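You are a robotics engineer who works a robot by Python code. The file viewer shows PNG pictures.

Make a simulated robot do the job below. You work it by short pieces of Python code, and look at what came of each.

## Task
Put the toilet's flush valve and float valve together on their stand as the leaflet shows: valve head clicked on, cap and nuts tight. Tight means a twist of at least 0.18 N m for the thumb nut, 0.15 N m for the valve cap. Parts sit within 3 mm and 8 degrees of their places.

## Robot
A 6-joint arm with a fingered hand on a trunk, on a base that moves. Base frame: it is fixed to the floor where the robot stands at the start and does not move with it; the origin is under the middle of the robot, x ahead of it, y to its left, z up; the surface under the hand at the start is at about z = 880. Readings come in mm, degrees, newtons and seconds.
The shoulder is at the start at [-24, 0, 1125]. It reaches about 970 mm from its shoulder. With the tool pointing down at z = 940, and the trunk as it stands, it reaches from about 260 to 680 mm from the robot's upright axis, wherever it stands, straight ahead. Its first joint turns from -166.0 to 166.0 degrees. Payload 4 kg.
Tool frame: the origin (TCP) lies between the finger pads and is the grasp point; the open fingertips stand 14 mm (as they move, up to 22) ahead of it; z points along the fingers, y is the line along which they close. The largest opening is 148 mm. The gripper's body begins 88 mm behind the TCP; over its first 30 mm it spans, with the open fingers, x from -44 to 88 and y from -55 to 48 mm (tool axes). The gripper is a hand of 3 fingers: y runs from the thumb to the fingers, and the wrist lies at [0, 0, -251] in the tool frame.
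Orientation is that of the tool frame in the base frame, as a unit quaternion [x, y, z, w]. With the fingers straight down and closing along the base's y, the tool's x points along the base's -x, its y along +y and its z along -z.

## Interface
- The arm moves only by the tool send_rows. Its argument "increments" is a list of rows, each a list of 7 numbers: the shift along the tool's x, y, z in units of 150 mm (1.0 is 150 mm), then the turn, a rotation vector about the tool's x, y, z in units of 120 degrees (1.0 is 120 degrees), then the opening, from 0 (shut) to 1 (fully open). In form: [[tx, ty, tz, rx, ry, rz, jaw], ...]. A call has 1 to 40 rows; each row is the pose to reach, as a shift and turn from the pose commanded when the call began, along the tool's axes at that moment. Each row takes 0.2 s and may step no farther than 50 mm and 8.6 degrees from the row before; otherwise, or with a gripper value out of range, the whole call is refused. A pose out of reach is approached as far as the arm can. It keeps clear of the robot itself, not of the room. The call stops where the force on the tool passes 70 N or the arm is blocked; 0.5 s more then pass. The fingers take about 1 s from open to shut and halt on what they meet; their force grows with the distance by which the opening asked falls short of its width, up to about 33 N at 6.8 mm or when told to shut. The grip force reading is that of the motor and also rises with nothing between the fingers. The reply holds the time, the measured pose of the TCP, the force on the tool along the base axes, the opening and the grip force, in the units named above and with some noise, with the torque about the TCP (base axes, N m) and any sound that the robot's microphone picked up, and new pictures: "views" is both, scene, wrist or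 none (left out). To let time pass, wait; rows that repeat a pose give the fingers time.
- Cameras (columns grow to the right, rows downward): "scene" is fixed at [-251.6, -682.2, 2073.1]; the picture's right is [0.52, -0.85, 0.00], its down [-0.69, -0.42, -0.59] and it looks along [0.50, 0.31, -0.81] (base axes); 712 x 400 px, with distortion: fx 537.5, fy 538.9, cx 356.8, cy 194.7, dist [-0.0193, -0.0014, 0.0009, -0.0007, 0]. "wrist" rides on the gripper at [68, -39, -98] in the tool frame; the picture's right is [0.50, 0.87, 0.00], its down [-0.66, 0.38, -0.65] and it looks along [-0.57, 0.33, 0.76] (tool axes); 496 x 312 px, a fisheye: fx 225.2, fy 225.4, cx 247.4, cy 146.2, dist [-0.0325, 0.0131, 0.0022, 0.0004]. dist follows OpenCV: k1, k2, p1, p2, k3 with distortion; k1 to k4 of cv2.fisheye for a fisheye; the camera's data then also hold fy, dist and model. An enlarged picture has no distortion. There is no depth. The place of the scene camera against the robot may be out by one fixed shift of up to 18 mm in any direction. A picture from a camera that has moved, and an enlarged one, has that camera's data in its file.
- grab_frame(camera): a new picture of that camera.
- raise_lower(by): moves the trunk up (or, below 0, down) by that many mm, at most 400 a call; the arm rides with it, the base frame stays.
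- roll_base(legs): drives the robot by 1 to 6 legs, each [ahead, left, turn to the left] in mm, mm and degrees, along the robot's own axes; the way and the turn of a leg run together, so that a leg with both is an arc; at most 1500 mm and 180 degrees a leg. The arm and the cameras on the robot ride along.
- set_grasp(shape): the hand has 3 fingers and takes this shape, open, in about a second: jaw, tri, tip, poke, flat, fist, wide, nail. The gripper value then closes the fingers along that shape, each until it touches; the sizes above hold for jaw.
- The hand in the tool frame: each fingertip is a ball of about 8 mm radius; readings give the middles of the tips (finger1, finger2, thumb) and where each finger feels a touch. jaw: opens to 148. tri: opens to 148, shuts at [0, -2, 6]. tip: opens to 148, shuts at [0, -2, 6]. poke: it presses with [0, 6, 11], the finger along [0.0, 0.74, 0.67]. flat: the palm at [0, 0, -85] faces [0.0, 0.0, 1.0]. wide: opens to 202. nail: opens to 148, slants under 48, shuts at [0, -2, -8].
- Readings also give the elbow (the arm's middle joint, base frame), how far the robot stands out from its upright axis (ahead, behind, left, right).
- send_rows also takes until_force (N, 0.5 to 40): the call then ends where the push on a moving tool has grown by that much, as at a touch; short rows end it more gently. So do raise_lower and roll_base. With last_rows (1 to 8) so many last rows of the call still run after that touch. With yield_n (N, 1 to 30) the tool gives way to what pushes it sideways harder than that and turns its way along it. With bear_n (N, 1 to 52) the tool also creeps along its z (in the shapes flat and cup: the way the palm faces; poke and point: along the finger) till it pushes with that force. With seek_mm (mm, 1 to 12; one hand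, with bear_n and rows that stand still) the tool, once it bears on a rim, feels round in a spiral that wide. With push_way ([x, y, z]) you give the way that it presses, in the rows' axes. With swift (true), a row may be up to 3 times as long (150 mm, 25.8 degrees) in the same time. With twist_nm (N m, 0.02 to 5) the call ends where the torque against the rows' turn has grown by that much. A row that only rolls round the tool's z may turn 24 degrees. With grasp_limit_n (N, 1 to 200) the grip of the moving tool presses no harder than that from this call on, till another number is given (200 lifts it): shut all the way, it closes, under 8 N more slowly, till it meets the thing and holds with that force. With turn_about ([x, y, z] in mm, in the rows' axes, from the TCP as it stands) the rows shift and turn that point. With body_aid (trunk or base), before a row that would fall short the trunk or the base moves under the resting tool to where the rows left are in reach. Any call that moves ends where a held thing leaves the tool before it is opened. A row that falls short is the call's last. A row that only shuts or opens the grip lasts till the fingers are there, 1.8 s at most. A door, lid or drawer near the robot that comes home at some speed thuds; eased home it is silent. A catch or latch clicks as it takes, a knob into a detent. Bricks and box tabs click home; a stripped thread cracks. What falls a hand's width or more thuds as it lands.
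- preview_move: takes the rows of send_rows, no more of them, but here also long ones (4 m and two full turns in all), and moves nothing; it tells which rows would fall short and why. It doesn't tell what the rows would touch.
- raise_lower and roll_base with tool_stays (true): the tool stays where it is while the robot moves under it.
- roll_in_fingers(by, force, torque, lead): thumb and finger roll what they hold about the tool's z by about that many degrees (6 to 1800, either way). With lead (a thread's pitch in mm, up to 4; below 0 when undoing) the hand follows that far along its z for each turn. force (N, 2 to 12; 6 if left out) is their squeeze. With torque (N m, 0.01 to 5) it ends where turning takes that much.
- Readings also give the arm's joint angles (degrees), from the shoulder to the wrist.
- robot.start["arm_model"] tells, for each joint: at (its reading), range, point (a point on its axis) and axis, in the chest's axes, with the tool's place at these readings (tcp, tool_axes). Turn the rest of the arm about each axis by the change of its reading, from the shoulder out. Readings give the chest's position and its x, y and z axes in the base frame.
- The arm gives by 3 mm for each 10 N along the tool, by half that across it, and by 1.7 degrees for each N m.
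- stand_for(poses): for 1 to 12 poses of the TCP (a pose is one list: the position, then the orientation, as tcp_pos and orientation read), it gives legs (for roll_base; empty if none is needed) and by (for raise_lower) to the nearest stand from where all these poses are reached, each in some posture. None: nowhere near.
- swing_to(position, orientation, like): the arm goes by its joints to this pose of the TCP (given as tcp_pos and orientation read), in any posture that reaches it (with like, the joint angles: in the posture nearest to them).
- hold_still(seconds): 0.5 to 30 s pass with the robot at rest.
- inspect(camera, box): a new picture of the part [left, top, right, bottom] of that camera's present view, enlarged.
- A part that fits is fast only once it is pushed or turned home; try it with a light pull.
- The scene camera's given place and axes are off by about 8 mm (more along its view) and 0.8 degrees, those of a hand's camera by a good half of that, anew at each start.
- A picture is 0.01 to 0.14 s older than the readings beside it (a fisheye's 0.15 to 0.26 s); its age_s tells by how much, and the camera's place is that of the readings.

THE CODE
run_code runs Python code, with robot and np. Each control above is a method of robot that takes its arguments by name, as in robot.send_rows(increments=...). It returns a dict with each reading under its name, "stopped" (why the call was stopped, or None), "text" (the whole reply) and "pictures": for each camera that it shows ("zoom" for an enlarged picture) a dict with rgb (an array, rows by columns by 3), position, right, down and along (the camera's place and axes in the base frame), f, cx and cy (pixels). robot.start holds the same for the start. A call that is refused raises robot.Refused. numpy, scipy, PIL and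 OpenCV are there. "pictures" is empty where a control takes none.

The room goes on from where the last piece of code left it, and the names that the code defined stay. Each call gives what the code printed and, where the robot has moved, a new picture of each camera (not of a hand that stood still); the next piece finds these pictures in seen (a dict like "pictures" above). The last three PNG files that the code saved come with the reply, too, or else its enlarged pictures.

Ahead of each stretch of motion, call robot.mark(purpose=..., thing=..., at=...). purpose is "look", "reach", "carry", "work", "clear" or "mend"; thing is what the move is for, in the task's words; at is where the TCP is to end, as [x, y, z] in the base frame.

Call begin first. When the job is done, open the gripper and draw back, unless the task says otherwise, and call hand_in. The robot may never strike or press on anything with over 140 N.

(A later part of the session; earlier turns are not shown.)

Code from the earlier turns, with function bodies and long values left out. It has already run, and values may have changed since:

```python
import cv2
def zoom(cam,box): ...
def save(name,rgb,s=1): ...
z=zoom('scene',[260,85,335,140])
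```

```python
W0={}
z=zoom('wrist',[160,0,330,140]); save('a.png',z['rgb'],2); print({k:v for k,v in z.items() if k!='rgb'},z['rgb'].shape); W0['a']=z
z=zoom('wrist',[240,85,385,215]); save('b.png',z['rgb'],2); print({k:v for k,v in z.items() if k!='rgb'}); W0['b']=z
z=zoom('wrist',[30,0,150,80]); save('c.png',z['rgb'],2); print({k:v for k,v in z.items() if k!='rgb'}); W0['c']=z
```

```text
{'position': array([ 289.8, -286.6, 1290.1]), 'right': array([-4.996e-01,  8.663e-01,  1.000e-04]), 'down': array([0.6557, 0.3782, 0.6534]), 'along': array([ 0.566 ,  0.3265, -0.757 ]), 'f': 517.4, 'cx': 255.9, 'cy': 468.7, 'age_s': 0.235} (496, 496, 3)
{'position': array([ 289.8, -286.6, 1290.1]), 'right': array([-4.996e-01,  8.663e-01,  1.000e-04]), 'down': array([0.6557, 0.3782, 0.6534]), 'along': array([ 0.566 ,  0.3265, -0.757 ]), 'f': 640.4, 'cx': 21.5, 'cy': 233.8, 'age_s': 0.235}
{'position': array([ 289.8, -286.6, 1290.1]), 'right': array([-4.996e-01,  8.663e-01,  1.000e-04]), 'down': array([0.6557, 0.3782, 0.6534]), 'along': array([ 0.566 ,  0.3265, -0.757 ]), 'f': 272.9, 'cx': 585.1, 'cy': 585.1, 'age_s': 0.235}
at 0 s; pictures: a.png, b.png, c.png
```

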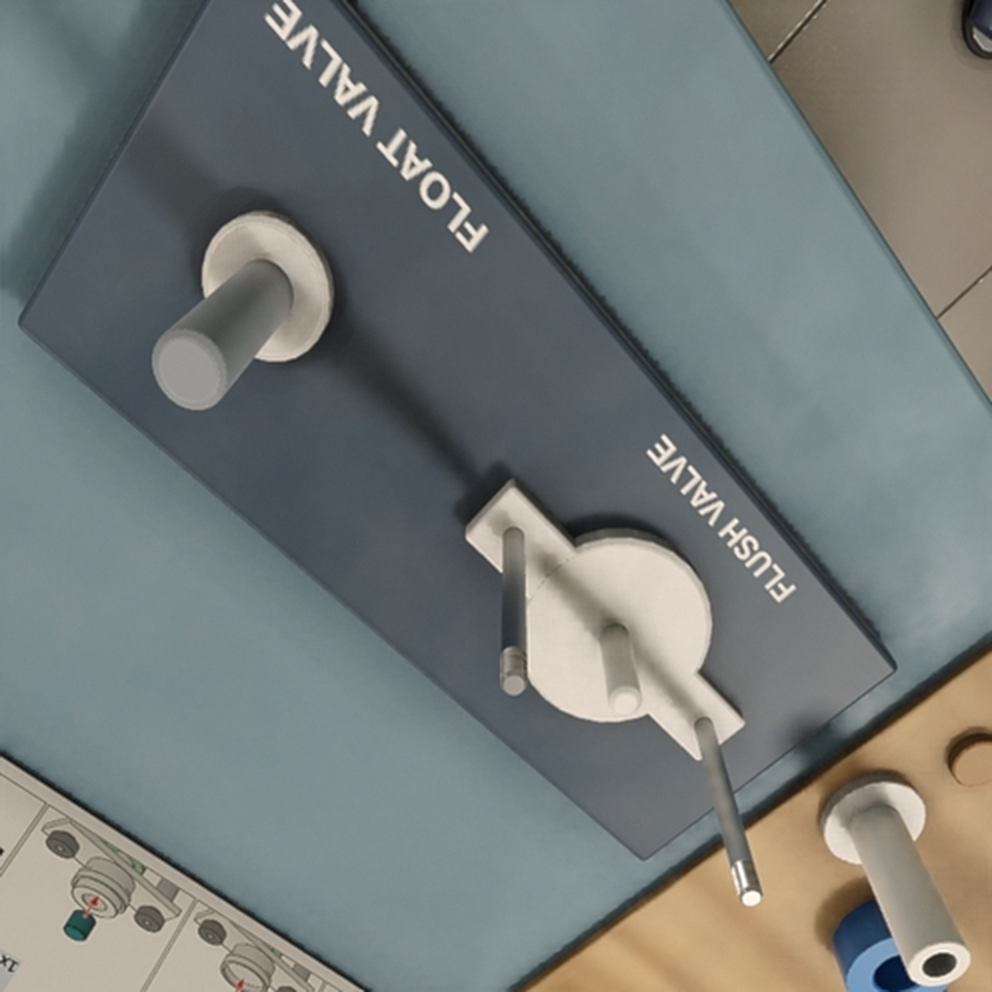

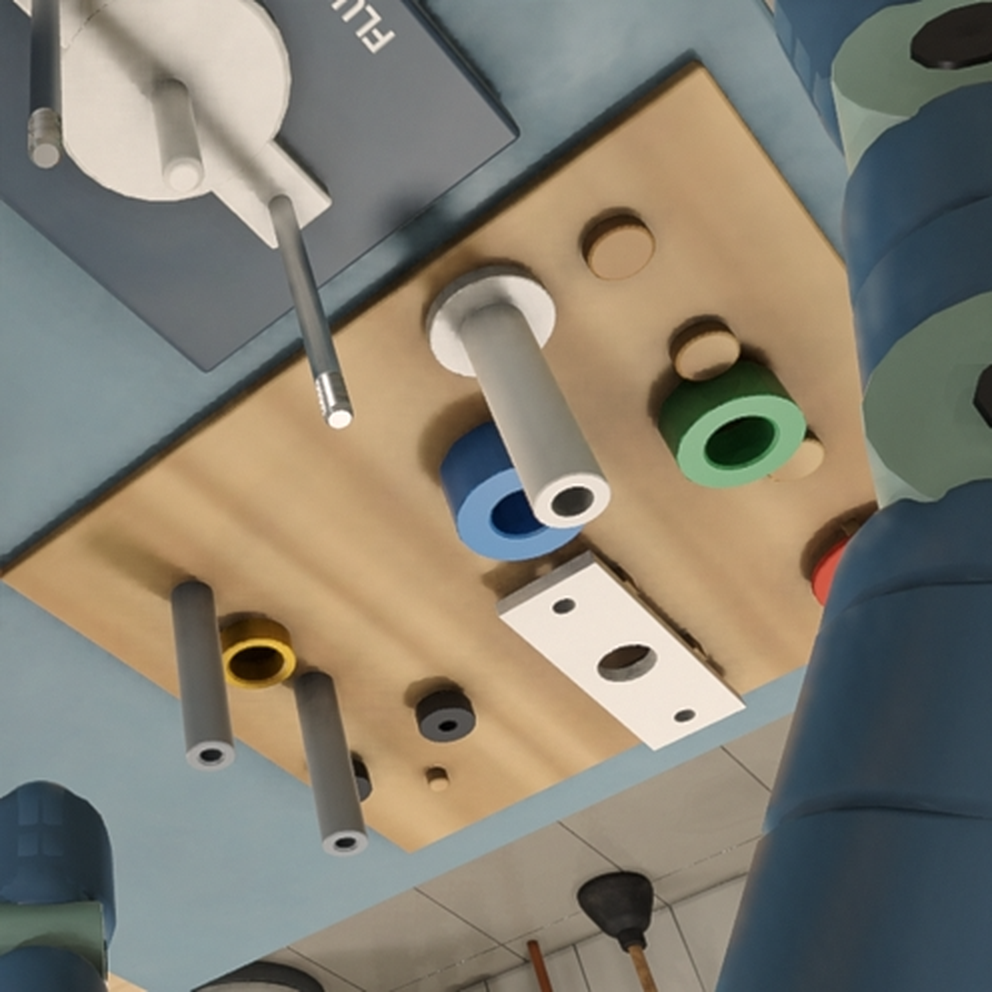

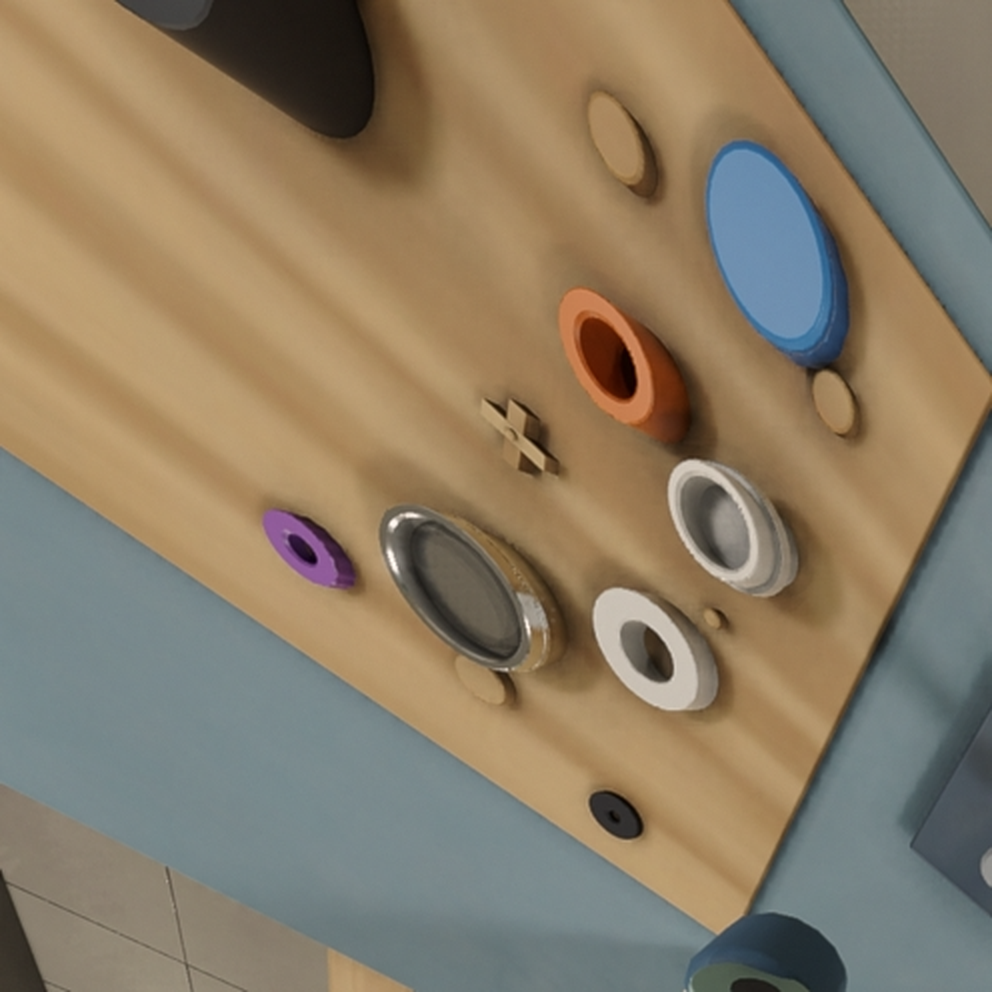

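```python
import os,pickle,time
from scipy.spatial.transform import Rotation as Rot
from scipy.optimize import least_squares
from scipy import ndimage as ndi
np.set_printoptions(precision=2,suppress=True,linewidth=160)
for i in range(3):
    r=robot.grab_frame(camera='wrist'); print(r['text']); print(r['pictures']['wrist']['position'],r['pictures']['wrist']['right'])
print(r.keys())
def camR(p):
    R=np.array([p['right'],p['down'],p['along']]).T
    u,s,vt=np.linalg.svd(R); return u@vt
def ray(p,u,v):
    d=camR(p)@np.array([(u-p['cx'])/p['f'],(v-p['cy'])/p['f'],1]); return np.array(p['position'],float),d/np.linalg.norm(d)
def tri(rays):
    A=np.zeros((3,3));b=np.zeros(3)
    for o,d in rays:
        M=np.eye(3)-np.outer(d,d);A+=M;b+=M@o
    X=np.linalg.solve(A,b)
    return X,[np.linalg.norm(np.cross(X-o,d)) for o,d in rays]
S0={}
for k,b in dict(stand=[285,165,405,275],r1=[385,255,465,325],r2=[440,238,525,305],r3=[410,300,495,365],l1=[205,100,290,160],l2=[225,130,310,195],l3=[260,85,335,140],st2=[290,165,370,225]).items():
    S0[k]=zoom('scene',b)
def h(u): return (u+0.5)/2-0.5
pairs={
'pipe_top':(('stand',901,367),('a',188,370)),
'peg_top':(('stand',577,164),('a',625,699)),
'studR_top':(('stand',678,150),('a',513,686)),
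'studL_top':(('l2',1253,372),('a',751,898)),
'stand_c1':(('stand',272,214),('a',896,668)),
'stand_c2':(('stand',548,22),('a',646,859)),
'stand_c3':(('stand',1137,535),('a',19,323)),
'tube':(('l2',875,241),('b',572,500)),
'green':(('l2',494,314),('b',741,440)),
'bridge':(('l1',851,293),('b',627,662)),
'bh1':(('l1',999,424),('b',563,606)),
'bh2':(('l1',706,164),('b',684,715)),
'nut1':(('l3',517,387),('b',446,725)),
'sp1':(('l3',793,183),('b',345,843)),
'orange':(('r1',782,513),('c',606,357)),
'head':(('r1',647,272),('c',713,523)),
'cap':(('r1',421,624),('c',768,246)),
'wring':(('r1',959,168),('c',647,650)),
'chrome':(('r2',645,459),('c',455,588)),
'purple':(('r2',1027,588),('c',300,548)),
'dia':(('r2',610,117),('c',613,816)),
}
for k,(a,b) in pairs.items():
    X,e=tri([ray(S0[a[0]],h(a[1]),h(a[2])),ray(W0[b[0]],h(b[1]),h(b[2]))]); print(k,X,np.round(e,1))
```

```text
taken
[ 289.8 -286.6 1290.1] [-0.5   0.87  0.  ]
taken
[ 289.8 -286.6 1290.1] [-0.5   0.87  0.  ]
taken
[ 289.8 -286.6 1290.1] [-0.5   0.87  0.  ]
dict_keys(['stopped', 'text', 'taken', 'pictures'])
pipe_top [ 393.25 -329.97  968.65] [1.1 1.1]
peg_top [ 448.76 -148.2   894.6 ] [7. 7.]
studR_top [ 452.77 -196.    927.99] [3.4 3.4]
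studL_top [ 391.51 -162.17 1089.24] [7.9 7.9]
stand_c1 [377.15 -60.4  891.99] [8.3 8.3]
stand_c2 [ 496.11 -105.75  912.23] [10.1 10.1]
stand_c3 [ 445.02 -404.06  852.31] [3.2 3.2]
tube [ 417.45  -45.56 1027.59] [5.4 5.4]
green [414.    72.4  934.02] [5.4 5.4]
bridge [515.91 119.01 945.77] [2.4 2.4]
bh1 [499.82  65.73 951.08] [3.6 3.6]
bh2 [533.07 173.74 940.28] [1.7 1.7]
nut1 [573.69  67.68 961.38] [0. 0.]
sp1 [ 594.04   12.95 1025.05] [3.8 3.8]
orange [ 311.51 -549.75  884.67] [3.5 3.5]
head [ 339.71 -501.49  898.29] [3.4 3.4]
cap [ 249.94 -495.6   879.56] [1.4 1.4]
wring [ 411.5  -544.41  874.74] [4.7 4.7]
chrome [ 427.18 -617.59  888.75] [6.2 6.2]
purple [ 452.99 -696.2   871.12] [7.8 7.8]
dia [ 516.84 -574.72  861.92] [7.6 7.6]
at 0 s; pictures: 028_zoom.png, 029_zoom.png, 030_zoom.png
```

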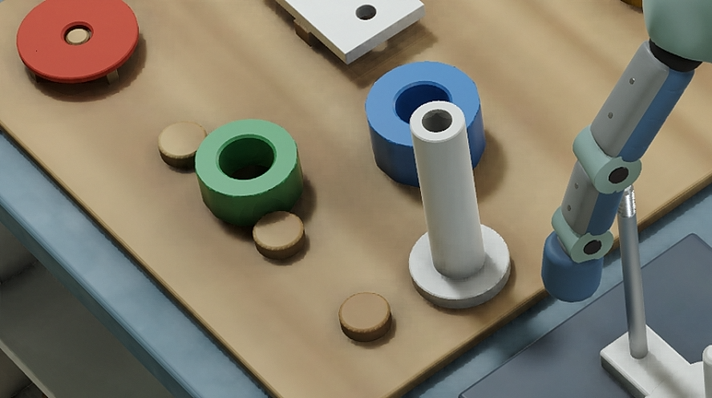

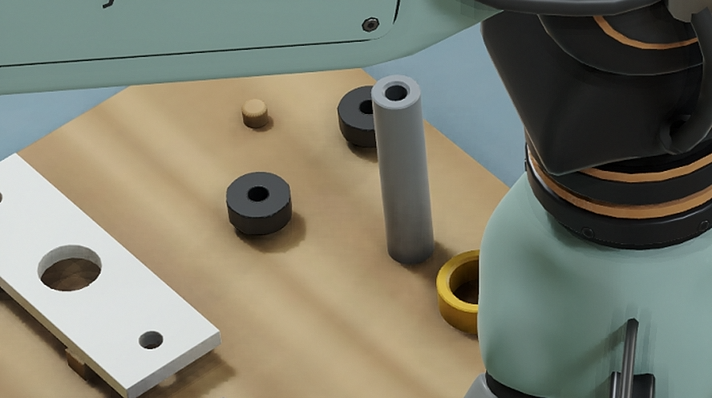

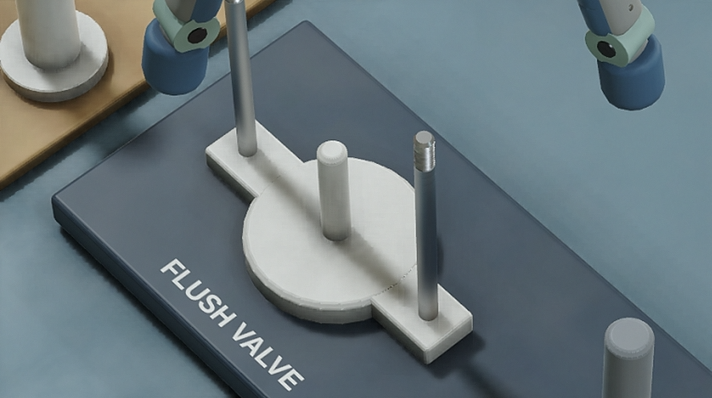

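```python
def onz(p,u,v,z):
    o,d=ray(p,u,v); return o+d*(z-o[2])/d[2]
def proj(p,X):
    X=np.atleast_2d(X); c=(X-p['position'])@camR(p)
    return np.c_[c[:,0]/c[:,2]*p['f']+p['cx'],c[:,1]/c[:,2]*p['f']+p['cy']]
zs={'pipe_top':990,'peg_top':945,'studR_top':1000,'studL_top':1000,'stand_c1':892,'stand_c2':892,'stand_c3':892,'tube':995,'green':908,'bridge':900,'bh1':900,'bh2':900,'nut1':898,'sp1':970,'orange':910,'head':915,'cap':900,'wring':900,'chrome':910,'purple':892,'dia':889}
for k,(a,b) in pairs.items():
    print(k,onz(S0[a[0]],h(a[1]),h(a[2]),zs[k]),onz(W0[b[0]],h(b[1]),h(b[2]),zs[k]))
# heights of vertical things from scene camera
def height(p,base,top,z0):
    B=onz(p,h(base[0]),h(base[1]),z0); o,d=ray(p,h(top[0]),h(top[1]))
    t=np.dot(B[:2]-o[:2],d[:2])/np.dot(d[:2],d[:2]); T=o+t*d
    return B,T
print('pipe',height(S0['stand'],(894,531),(901,367),900))
print('peg',height(S0['st2'],(674,458),(665,303),900))
print('studR',height(S0['st2'],(856,626),(849,274),900))
print('tube',height(S0['l2'],(919,520),(875,241),892))
print('sp1',height(S0['l3'],(821,494),(793,183),884))
print(robot.start['arm_model'])
```

```text
pipe_top [ 379.65 -336.37  990.  ] [ 387.37 -327.63  990.  ]
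peg_top [ 420.51 -177.75  945.  ] [ 426.72 -159.81  945.  ]
studR_top [ 410.86 -228.67 1000.  ] [ 418.38 -212.17 1000.  ]
studL_top [ 441.06 -121.9  1000.  ] [ 447.6  -96.8 1000. ]
stand_c1 [373.13 -69.58 892.  ] [379.82 -50.9  892.  ]
stand_c2 [ 503.49 -106.77  892.  ] [512.56 -84.5  892.  ]
stand_c3 [ 418.99 -412.29  892.  ] [ 433.88 -394.76  892.  ]
tube [432.  -29.4 995. ] [439.67 -10.36 995.  ]
green [423.46  85.11 908.  ] [428.28 104.74 908.  ]
bridge [544.03 150.46 900.  ] [549.26 174.85 900.  ]
bh1 [529.51  98.04 900.  ] [536.35 121.66 900.  ]
bh2 [558.84 203.46 900.  ] [563.41 228.13 900.  ]
nut1 [620.75 110.43 898.  ] [628.41 135.99 898.  ]
sp1 [642.54  48.06 970.  ] [652.12  76.16 970.  ]
orange [ 296.15 -551.2   910.  ] [ 312.92 -535.48  910.  ]
head [ 327.96 -502.82  915.  ] [ 340.41 -494.33  915.  ]
cap [ 240.2  -498.05  900.  ] [ 252.89 -486.11  900.  ]
wring [ 392.52 -546.26  900.  ] [ 408.43 -531.17  900.  ]
chrome [ 408.13 -617.68  910.  ] [ 425.95 -603.59  910.  ]
purple [ 432.   -694.78  892.  ] [ 452.71 -680.53  892.  ]
dia [ 490.94 -576.84  889.  ] [ 510.55 -559.63  889.  ]
pipe (array([ 371.41, -340.63,  900.  ]), array([ 371.52, -340.83, 1003.95]))
peg (array([ 415.37, -181.05,  900.  ]), array([ 415.73, -181.52,  952.3 ]))
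studR (array([ 400.11, -234.14,  900.  ]), array([ 400.97, -235.39, 1016.22]))
tube (array([434.89, -25.1 , 892.  ]), array([435.66, -25.91, 989.23]))
sp1 (array([639.15,  47.03, 884.  ]), array([640.01,  45.99, 973.12]))
{'at': [36.09, 4.74, 0.0, 92.18, 4.59, 76.96, -126.89], 'range': [[-164.0, 164.0], [-84.0, 118.0], [0.0, 0.0], [2.0, 147.0], [-164.0, 164.0], [-115.0, 115.0], [-172.0, 172.0]], 'point': [[30.0, 0.0, -167.5], [30.0, 0.0, 0.0], [37.5, -5.5, 111.9], [85.6, -40.5, 370.0], [178.0, -107.9, 394.4], [366.6, -245.3, 366.1], [375.8, -245.3, 296.7]], 'axis': [[0.0, 0.0, -1.0], [0.5891, 0.8081, 0.0], [0.0, 0.0, 0.0], [0.5891, 0.8081, 0.0], [0.8022, -0.5848, -0.1204], [0.595, 0.7998, 0.0794], [0.1324, -0.0001, -0.9912]], 'slides': [False, False, False, False, False, False, False], 'tcp': [399.7, -245.4, 117.6], 'tool_axes': [[-0.9912, -0.0001, -0.1324], [-0.0001, 1.0, -0.0001], [0.1324, -0.0001, -0.9912]]}
at 0 s; pictures: none, as the robot has not moved
```

```python
sc=robot.start['pictures']['scene']
def rawray(p,u,v):
    K=np.array([[p['f'],0,p['cx']],[0,p['fy'],p['cy']],[0,0,1.]])
    pt=np.array([[[u,v]]],float)
    if p['model']=='fisheye': n=cv2.fisheye.undistortPoints(pt,K,np.array(p['dist'],float))[0,0]
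    else: n=cv2.undistortPoints(pt,K,np.array(p['dist'],float))[0,0]
    d=camR(p)@np.array([n[0],n[1],1]); return np.array(p['position']),d/np.linalg.norm(d)
def rawz(p,u,v,z):
    o,d=rawray(p,u,v); return o+d*(z-o[2])/d[2]
off=np.array([10,16,0])
for n,(u,v,z) in dict(c1=(184,137,880),c2=(352,311,880),c3=(623,266,880),red=(222,135,898),blk=(467,329,930),teal=(431,349,906),blue=(277,148,915),nut2=(301,100,898),yel=(313,124,896),leafL=(406,46,1100),leafR=(525,124,1100),leafbl=(360,134,880),leafbr=(467,219,880)).items():
    print(n,rawz(sc,u,v,z)+off)
q=[0,1,0,0]
P=dict(red=[420,205,905],nut2=[690,100,900],sp1=[648,65,960],bridge=[548,170,905],purple=[448,-682,895],dia=[507,-562,892],flt=[310,-675,925],cap=[250,-488,905],pipe=[384,-330,1060],peg=[424,-165,1080],peg2=[424,-165,905],chrome=[422,-605,910])
print(robot.stand_for(poses=[v+q for v in P.values()]))
for k,v in P.items():
    print(k,robot.stand_for(poses=[v+q])['text'])
```

```text
c1 [404.83 331.25 880.  ]
c2 [ 197.71 -384.2   880.  ]
c3 [ 654.18 -902.45  880.  ]
red [459.15 226.01 898.  ]
blk [ 276.4  -637.07  930.  ]
teal [ 203.14 -587.56  906.  ]
blue [492.06  47.78 915.  ]
nut2 [698.79 111.13 898.  ]
yel [636.06  23.86 896.  ]
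leafL [ 865.33 -150.44 1100.  ]
leafR [ 758.14 -542.61 1100.  ]
leafbl [ 687.51 -109.08  880.  ]
leafbr [ 577.71 -507.9   880.  ]
{'stopped': None, 'text': 'legs: None\nby: None', 'legs': None, 'by': None, 'pictures': {}}
red legs: []
by: 0.0
nut2 legs: [[75.0, 225.0, 0.0]]
by: 0.0
sp1 legs: [[75.0, 225.0, 0.0]]
by: 0.0
bridge legs: [[0.0, 75.0, 0.0]]
by: 0.0
purple legs: [[-75.0, -375.0, 0.0]]
by: 0.0
dia legs: [[-75.0, -375.0, 0.0]]
by: 0.0
flt legs: [[-75.0, -300.0, 0.0]]
by: 0.0
cap legs: []
by: 0.0
pipe legs: []
by: 0.0
peg legs: []
by: 0.0
peg2 legs: []
by: 0.0
chrome legs: [[-75.0, -375.0, 0.0]]
by: 0.0
at 0 s; pictures: scene, wrist
```

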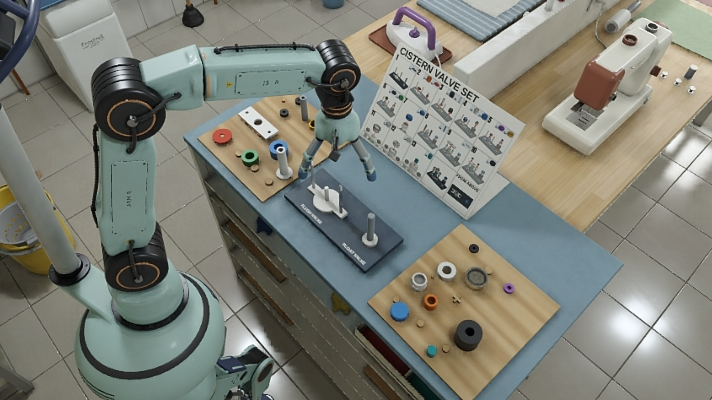

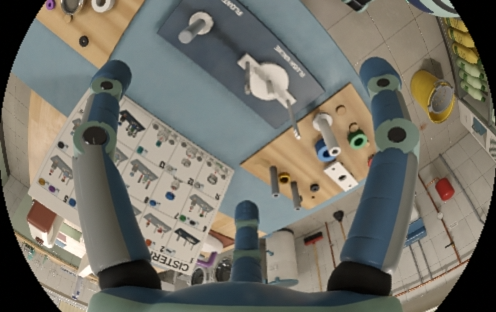

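```python
z=zoom('scene',[60,220,400,400]); save('a.png',z['rgb'],2)
z=zoom('scene',[290,95,390,190]); save('b.png',z['rgb'],2); S0['hand']=z
```

```text
at 0 s; pictures: a.png, b.png
```

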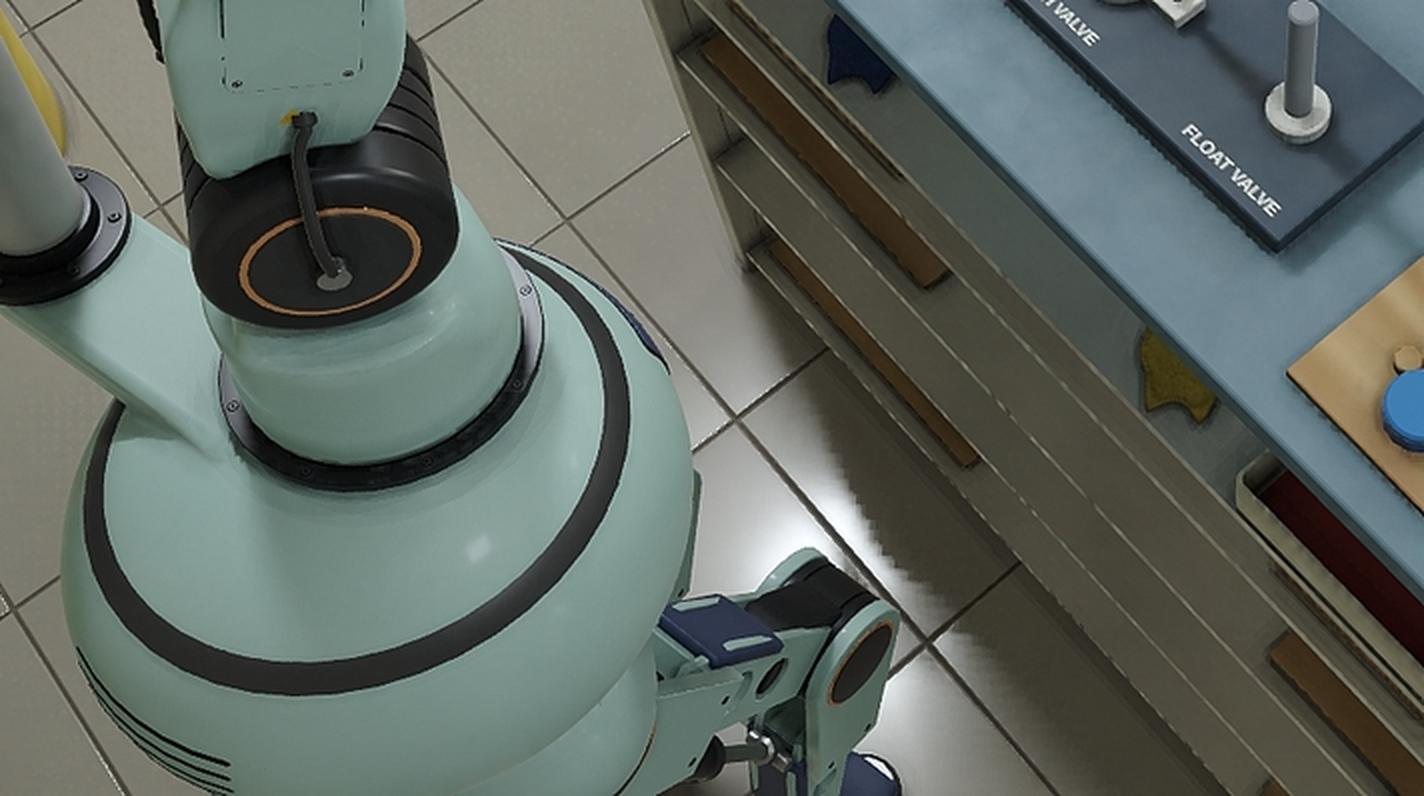

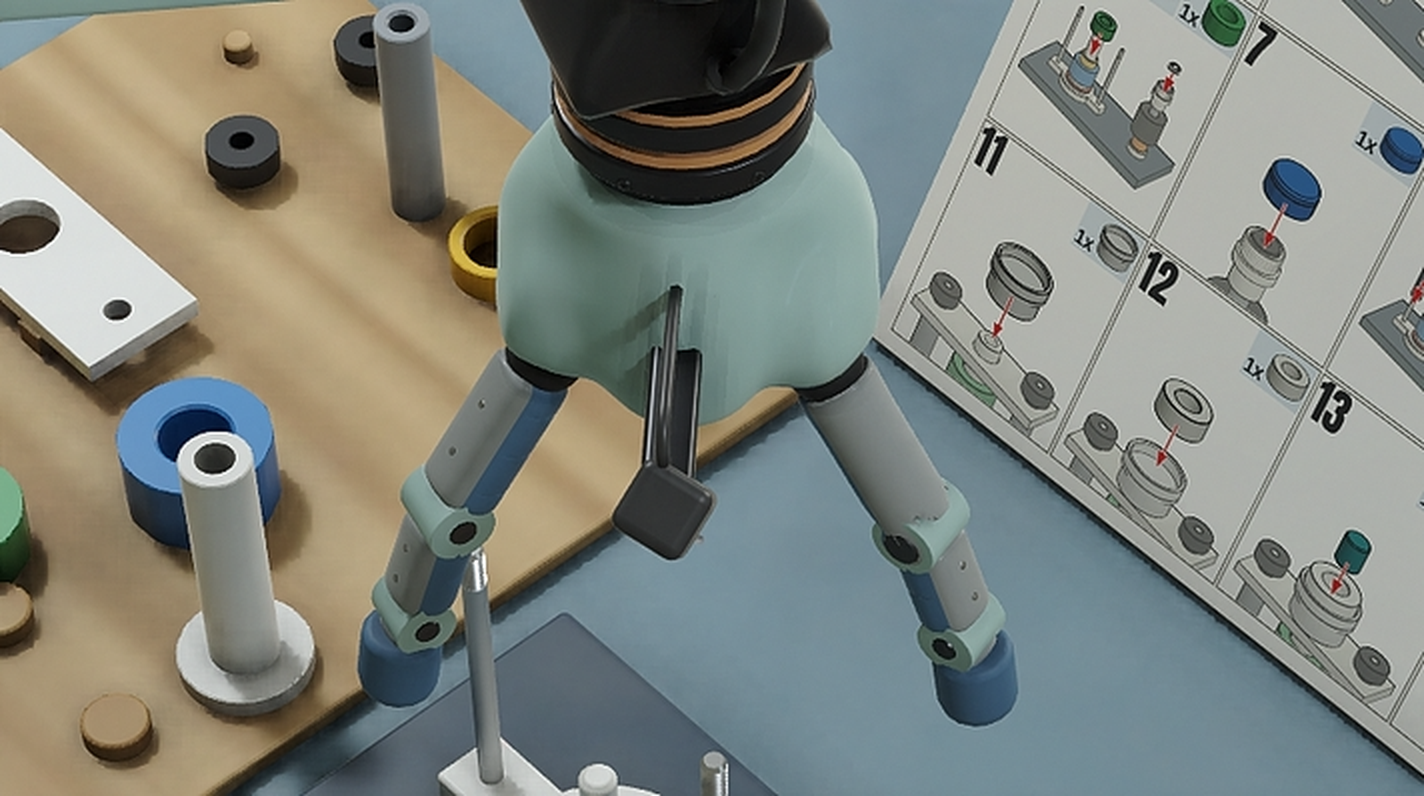

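```python
D=np.diag([-1.,1,-1])
def Rpsi(psi): return Rot.from_euler('z',psi,degrees=True).as_matrix()@D
def psi_of(R):
    M=R@D; return np.degrees(np.arctan2(M[1,0]-M[0,1],M[0,0]+M[1,1]))
class St: pass
st=St(); st.p=np.array([358.,-246.5,1192.3]); st.R=Rpsi(0); st.w=148.; st.last=robot.start; st.log=[]
def meas(r): return np.array(r['tcp_pos'],float),Rot.from_quat(r['orientation']).as_matrix()
def mkrows(poses):
    rows=[]
    for p,R,w in poses:
        t=st.R.T@(np.array(p)-st.p)/150; rv=np.degrees(Rot.from_matrix(st.R.T@R).as_rotvec())/120
        rows.append([float(x) for x in (*t,*rv,np.clip(w/148,0,1))])
    return rows
def brief(r):
    skip=('elbow','trunk travel','stands out','chest','shape','joint angles','robot x')
    print(' | '.join(l for l in r['text'].split('\n') if not l.startswith(skip)))
def send(poses,quiet=False,**kw):
    kw.setdefault('views','none')
    r=robot.send_rows(increments=mkrows(poses),**kw); st.last=r; st.log.append(r)
    st.w=poses[-1][2]
    if r['stopped'] or any(k in kw for k in('bear_n','yield_n','seek_mm')):
        st.p,st.R=meas(r)
    else: st.p=np.array(poses[-1][0],float); st.R=poses[-1][1]
    if not quiet: brief(r)
    return r
def plan(wps,v=45.,wv=7.5,blend=40.,acc=14.,vend=None):
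    # wps: (pos, psi, width); rounded corners, eased ends
    K=[np.r_[st.p,psi_of(st.R),st.w]]+[np.r_[p,a,w] for p,a,w in wps]
    pts=[K[0]]
    for i in range(1,len(K)-1):
        a,b,c=K[i-1],K[i],K[i+1]
        la=np.linalg.norm((b-a)[:3])+1e-6; lc=np.linalg.norm((c-b)[:3])+1e-6
        bl=blend[i-1] if hasattr(blend,'__len__') else blend
        s=b+(a-b)*min(bl/la,0.5); e=b+(c-b)*min(bl/lc,0.5)
        for t in np.linspace(0,1,12): pts.append((1-t)**2*s+2*t*(1-t)*b+t*t*e)
    pts.append(K[-1]); pts=np.array(pts)
    d=np.diff(pts,axis=0); ds=np.maximum(np.linalg.norm(d[:,:3],axis=1),np.abs(d[:,3])*v/wv)+1e-6
    s=np.r_[0,np.cumsum(ds)]; L=s[-1]
    n=1
    while True:
        k=np.arange(n); steps=np.minimum(np.minimum((k+1)*acc,(n-k)*(vend or acc)),v)
        if steps.sum()>=L: break
        n+=1
    ss=np.cumsum(steps)*L/steps.sum()
    Q=np.array([np.interp(ss,s,pts[:,j]) for j in range(5)]).T
    return [(q[:3],Rpsi(q[3]),q[4]) for q in Q]
def go(wps,v=45.,wv=7.5,blend=40.,acc=14.,vend=None,**kw):
    return send(plan(wps,v,wv,blend,acc,vend),**kw)
def mark(pu,th,at): robot.mark(purpose=pu,thing=th,at=[float(x) for x in at])
PSI=-46.
tgt=[308,-533,1050]
pl=plan([(tgt,PSI,48)])
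print(len(pl),robot.preview_move(increments=mkrows(pl))['text'])
mark('reach','orange sleeve',[308,-533,905])
r=send(pl,views='both'); print(r['text']); print({k:v for k,v in r['pictures']['wrist'].items() if k!='rgb'})
```

```text
10 every row is in reach
fingertips at the last pose, as now bent (base frame): [[288.0, -452.0, 1045.0], [387.0, -554.0, 1045.0], [249.0, -589.0, 1045.0]]
time: 2.5 | tcp_pos: [307.6, -534.1, 1050.6] | orientation: [0.39, 0.921, 0.0, -0.002] | ft_force: [-0.1, 0.2, 0.1] | wrist_torque: [0.0, 0.0, -0.03] | width: 47.0 | gripper_force: 0.0 | fingertips: [[19.2, 10.5, 2.6], [-19.0, 11.6, 2.4], [0.1, -30.5, 3.7]] | joints allow a turn about the tool's z of: [270.0, -60.0]
time: 2.5
tcp_pos: [307.6, -534.1, 1050.6]
orientation: [0.39, 0.921, 0.0, -0.002]
ft_force: [-0.1, 0.2, 0.1]
wrist_torque: [0.0, 0.0, -0.03]
width: 47.0
gripper_force: 0.0
shape: jaw
fingertips: [[19.2, 10.5, 2.6], [-19.0, 11.6, 2.4], [0.1, -30.5, 3.7]]
joint angles: [60.1, 40.1, 0.0, 63.3, 6.7, 73.0, -106.0]
elbow: [144.6, -231.5, 1369.1]
joints allow a turn about the tool's z of: [270.0, -60.0]
trunk travel left (down, up): [-275.0, 42.0]
robot x, y, heading: [-1.5, 1.9, -0.0]
stands out: [374.0, 278.0, 355.0, 591.0]
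chest position: [-53.9, -1.5, 1128.6]
chest axes: [[0.9912, 0.0, -0.1323], [0.0, 1.0, 0.0], [0.1323, 0.0, 0.9912]]
{'position': array([ 231.6, -513.3, 1148.8]), 'right': array([ 0.27,  0.96, -0.  ]), 'down': array([ 0.73, -0.21,  0.65]), 'along': array([ 0.63, -0.18, -0.76]), 'f': 225.2, 'cx': 247.4, 'cy': 146.2, 'fy': 225.4, 'dist': array([-0.03,  0.01,  0.  ,  0.  ]), 'model': 'fisheye', 'age_s': 0.227}
at 2 s; pictures: scene, wrist
```

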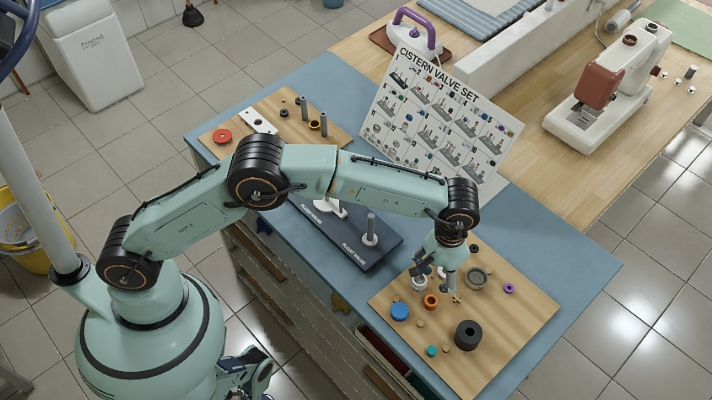

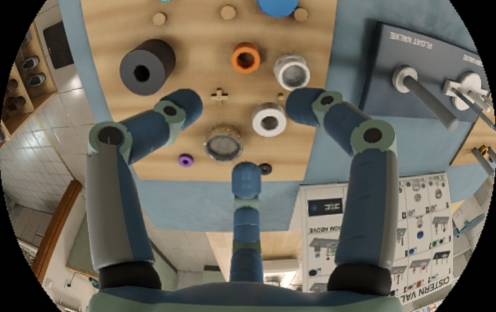

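```python
def Tcam(p):  # tool pose implied by a wrist picture
    Rc=camR(p); return np.array(p['position'])-Rc@RC.T@TC, Rc@RC.T
p0=robot.start['pictures']['wrist']
c30,s30=np.cos(np.radians(30)),0.5
el=np.arcsin(0.757)
al=np.array([-c30*np.cos(el),s30*np.cos(el),np.sin(el)]); rt=np.array([s30,c30,0]); dn=np.cross(al,rt)
RC=np.array([rt,dn,al]).T; TC=np.array([68.,-39.3,-98.])
print(RC.T, Tcam(p0),Tcam(seen['wrist']),sep='\n')
V={}  # stored views
def wz(name,box,s=2,fn=None):
    z=zoom('wrist',box); V[name]=z
    if fn: save(fn,z['rgb'],s)
    return z
z=wz('o1_f',[165,70,330,215],fn='a.png')
def tool2img(p,pts):
    c=(np.atleast_2d(pts)-TC)@RC; return np.c_[c[:,0]/c[:,2]*p['f']+p['cx'],c[:,1]/c[:,2]*p['f']+p['cy']],c[:,2]
im=cv2.resize(z['rgb'],None,fx=2,fy=2,interpolation=cv2.INTER_CUBIC)
uv,dz=tool2img(z,np.array(r['fingertips']))
for (u,v),d in zip(uv,dz): cv2.circle(im,(int(u*2),int(v*2)),int(2*8*z['f']/d),(255,0,0),1)
save('a.png',im)
wz('o1_a',[215,20,325,130],fn='b.png')
wz('o1_s',[370,20,496,146],fn='c.png')
print(z['position'])
```

```text
[[ 0.5   0.87  0.  ]
 [-0.66  0.38 -0.65]
 [-0.57  0.33  0.76]]
(array([ 357.82, -247.32, 1192.1 ]), array([[-1.,  0., -0.],
       [ 0.,  1.,  0.],
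       [ 0.,  0., -1.]]))
(array([ 306.76, -534.7 , 1050.48]), array([[-0.7 ,  0.72, -0.  ],
       [ 0.72,  0.7 ,  0.  ],
       [ 0.  , -0.  , -1.  ]]))
[ 231.6 -513.3 1148.8]
at 2 s; pictures: a.png, b.png, c.png
```

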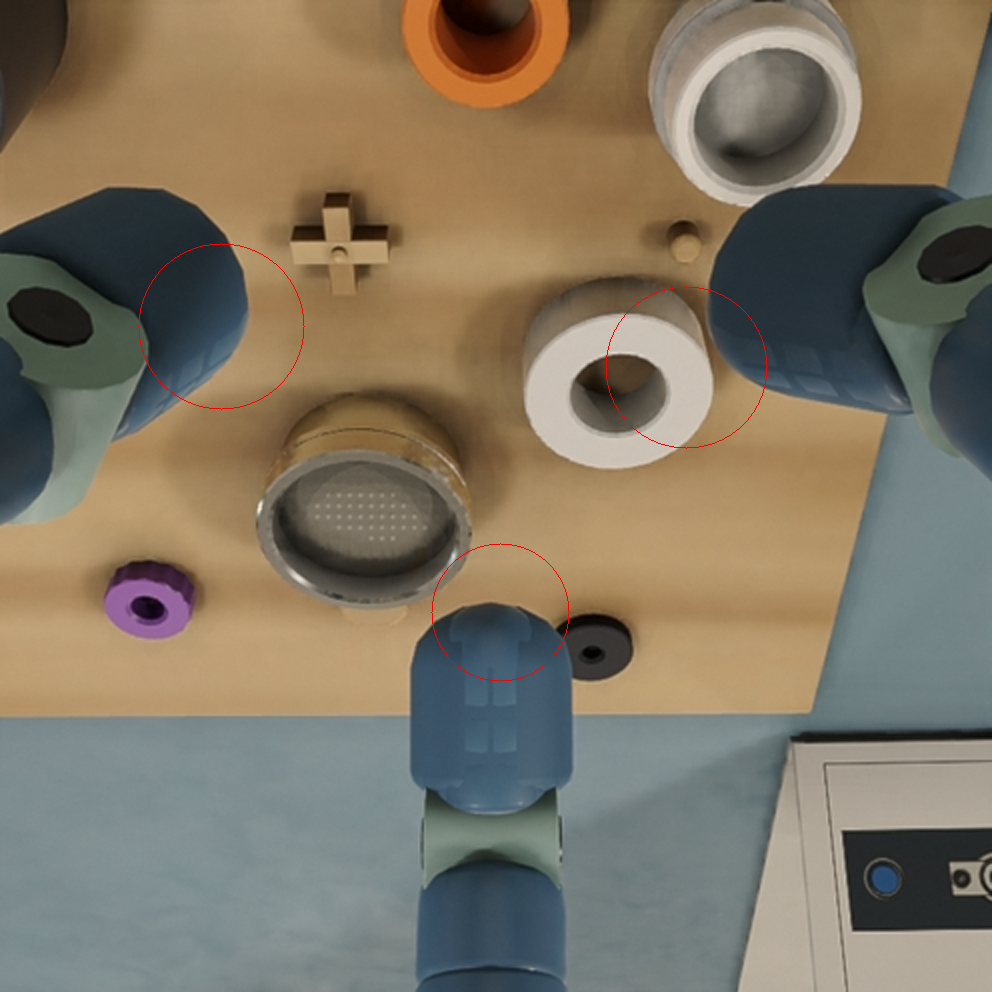

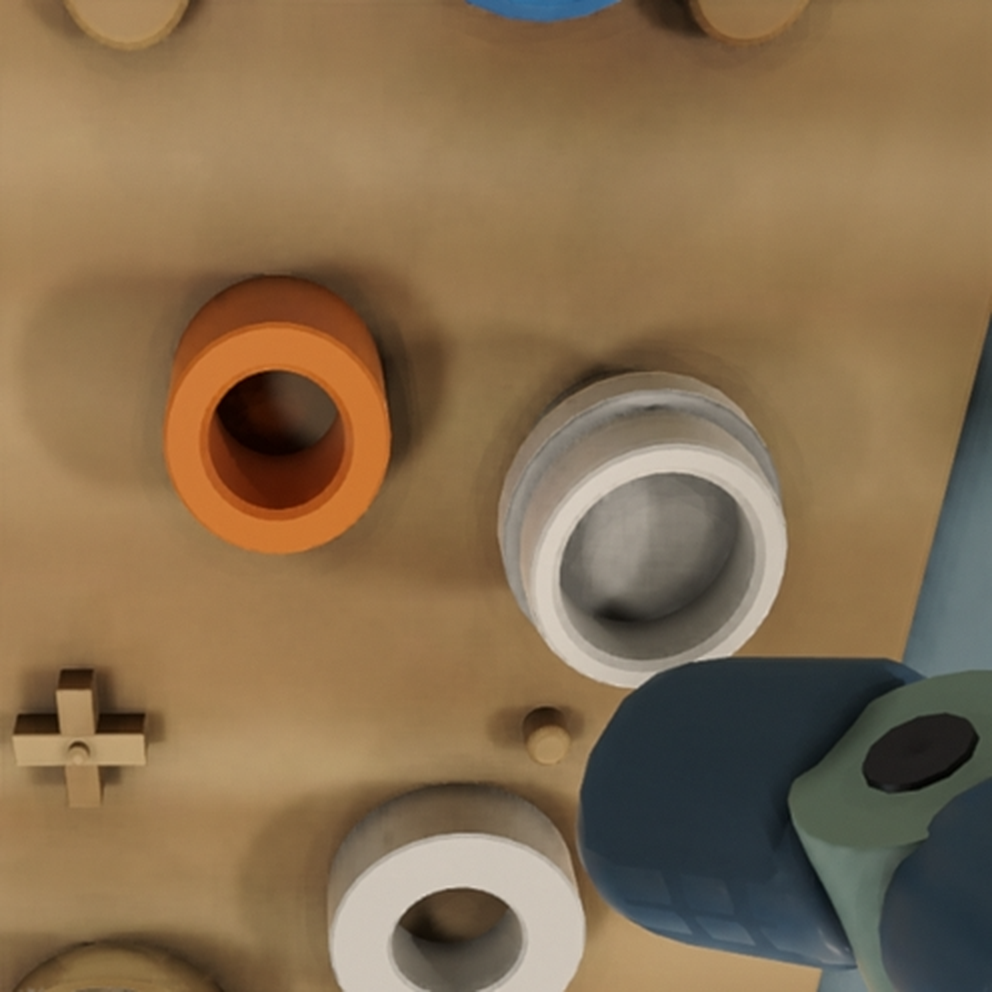

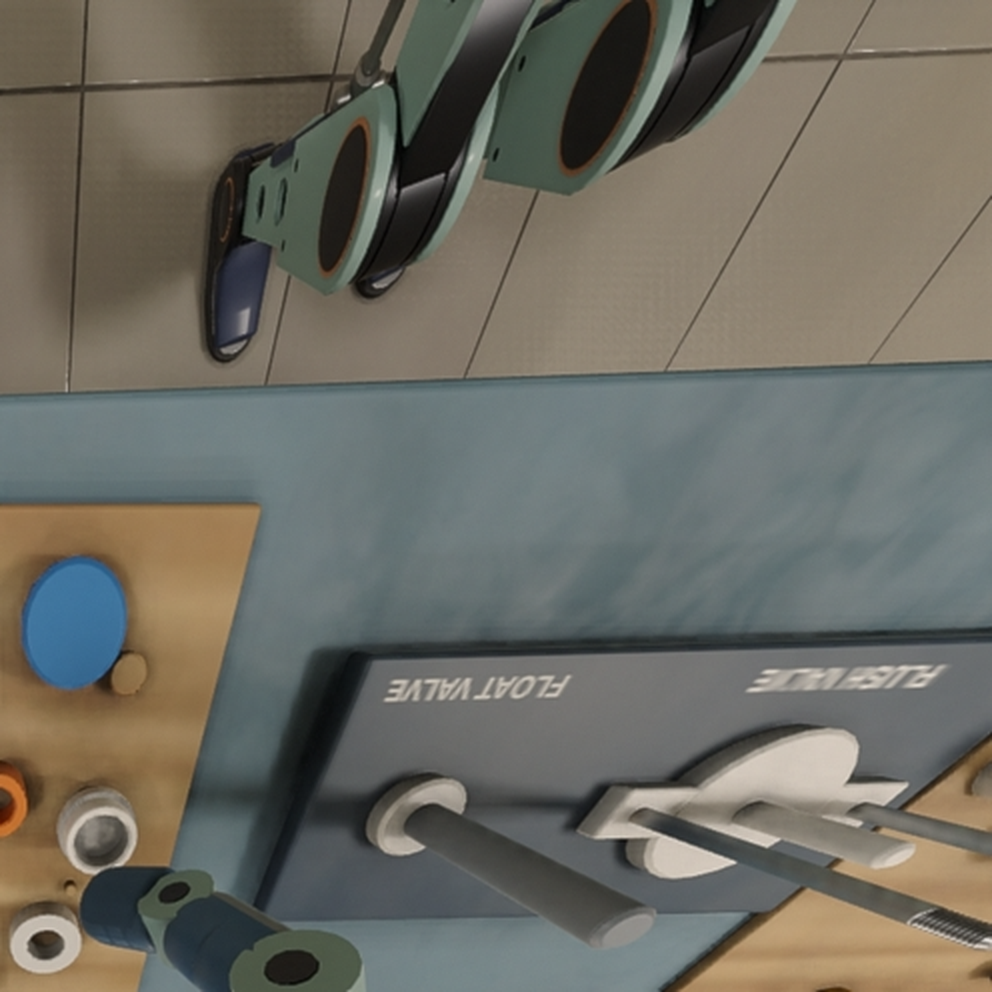

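```python
pv=robot.preview_move(increments=[[0,0,0,0,0,0,48/148]]); print(pv['text'], pv.keys())
k=[k for k in pv if 'fingertips' in k][0]
print((np.array(pv[k])-st.p)@st.R)
z=zoom('scene',[400,225,490,305]); save('a.png',z['rgb'],2); S0['hand1']=z
a=r['pictures']['wrist']['rgb']; b=robot.grab_frame(camera='wrist')['pictures']['wrist']['rgb']
save('b.png',np.vstack([a,b]),2)
```

```text
every row is in reach
fingertips at the last pose, as now bent (base frame): [[302.0, -511.0, 1048.0], [329.0, -538.0, 1048.0], [286.0, -553.0, 1047.0]] dict_keys(['stopped', 'text', 'every row is in reach', 'fingertips at the last pose, as now bent (base frame)', 'pictures'])
[[ 19.99  10.97   2.  ]
 [-18.18  11.63   2.  ]
 [  0.9  -29.72   3.  ]]
at 2 s; pictures: scene, wrist, a.png, b.png
```

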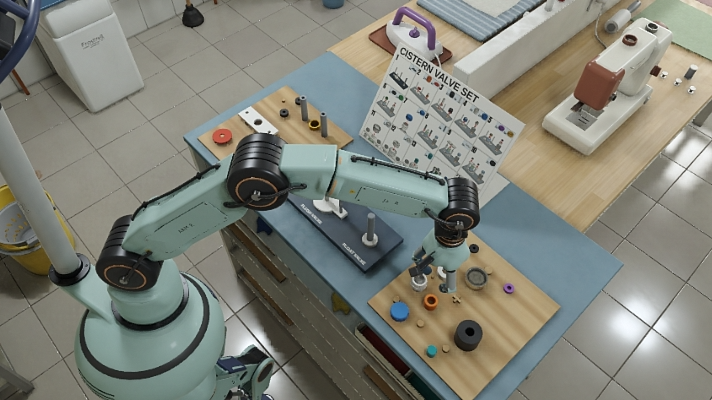

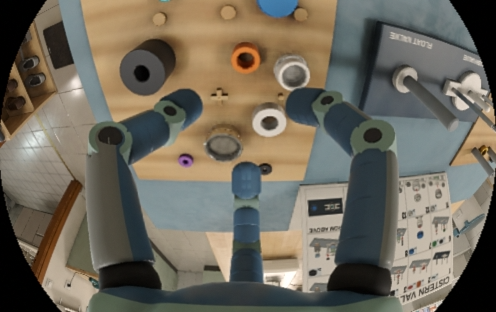

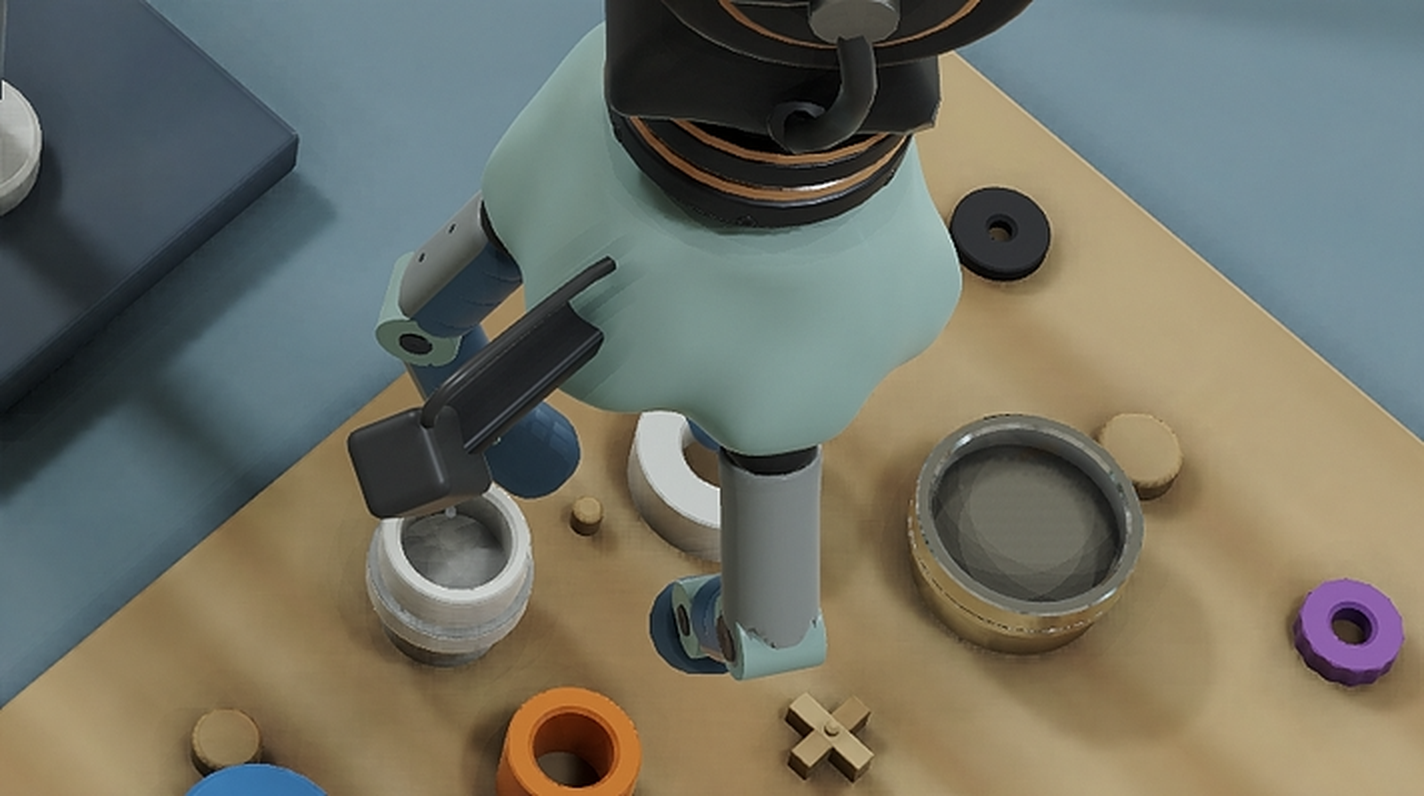

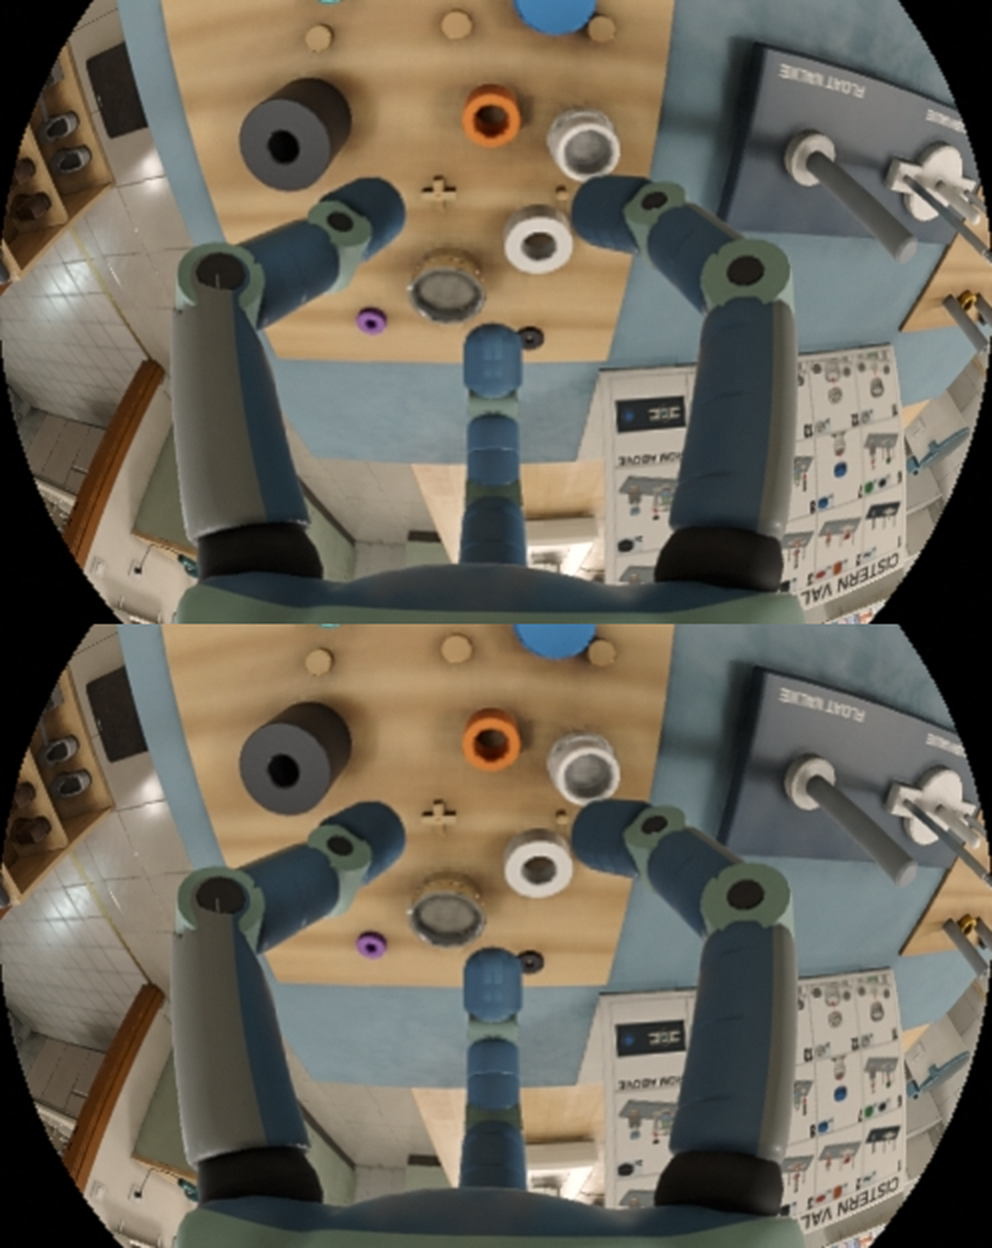

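```python
def toolray(p,u,v,raw=False):
    if raw:
        K=np.array([[p['f'],0,p['cx']],[0,p['fy'],p['cy']],[0,0,1.]])
        n=cv2.fisheye.undistortPoints(np.array([[[u,v]]],float),K,np.array(p['dist'],float))[0,0]
    else: n=((u-p['cx'])/p['f'],(v-p['cy'])/p['f'])
    d=RC@np.array([n[0],n[1],1]); return TC,d/np.linalg.norm(d)
def fingerplane(ray_,ang,off):
    e=np.array([np.cos(np.radians(ang)),np.sin(np.radians(ang)),0]); n=np.array([-e[1],e[0],0])
    if n@TC<0: n=-n
    o,d=ray_; t=(off-n@o)/(n@d); X=o+t*d; return np.array([X@e,X[2]])
w=seen['wrist']
for nm,ang,pts in [('f1',30,[(372,135),(327,100)]),('th',-90,[(110,135),(170,111)])]:
    print(nm,[fingerplane(toolray(w,*q,raw=True),ang,9) for q in pts])
for nm,ang,pts in [('f1 open',30,[(397,135),(382,83)]),('th open',-90,[(95,136),(106,86)])]:
    print(nm,[fingerplane(toolray(p0,*q,raw=True),ang,9) for q in pts])
z=V['o1_f']
print('f1',[fingerplane(toolray(z,h(u),h(v)),30,0) for u,v in [(708,290),(725,230),(780,186),(940,186),(730,360),(800,395),(900,412)]])
print('th',[fingerplane(toolray(z,h(u),h(v)),-90,0) for u,v in [(247,300),(238,255),(200,208),(160,189),(110,188),(230,360),(180,400),(120,438)]])
```

```text
f1 [array([ 55.79, -42.33]), array([ 47.18, -11.07])]
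th [array([ 59.99, -44.88]), array([ 43.9 , -18.18])]
f1 open [array([ 63.86, -47.21]), array([ 74.39, -16.08])]
th open [array([ 64.57, -48.19]), array([ 75.83, -20.17])]
f1 [array([25.59, 14.98]), array([29.02, 24.91]), array([36.07, 28.34]), array([49.92, 13.87]), array([25.97,  1.5 ]), array([31.18, -8.06]), array([ 38.38, -15.63])]
th [array([28.95, 10.13]), array([31.15, 17.36]), array([36.39, 22.76]), array([40.83, 22.66]), array([45.2 , 18.35]), array([28.88, -0.71]), array([32.04, -9.43]), array([ 35.6 , -17.33])]
at 2 s; pictures: none, as the robot has not moved
```

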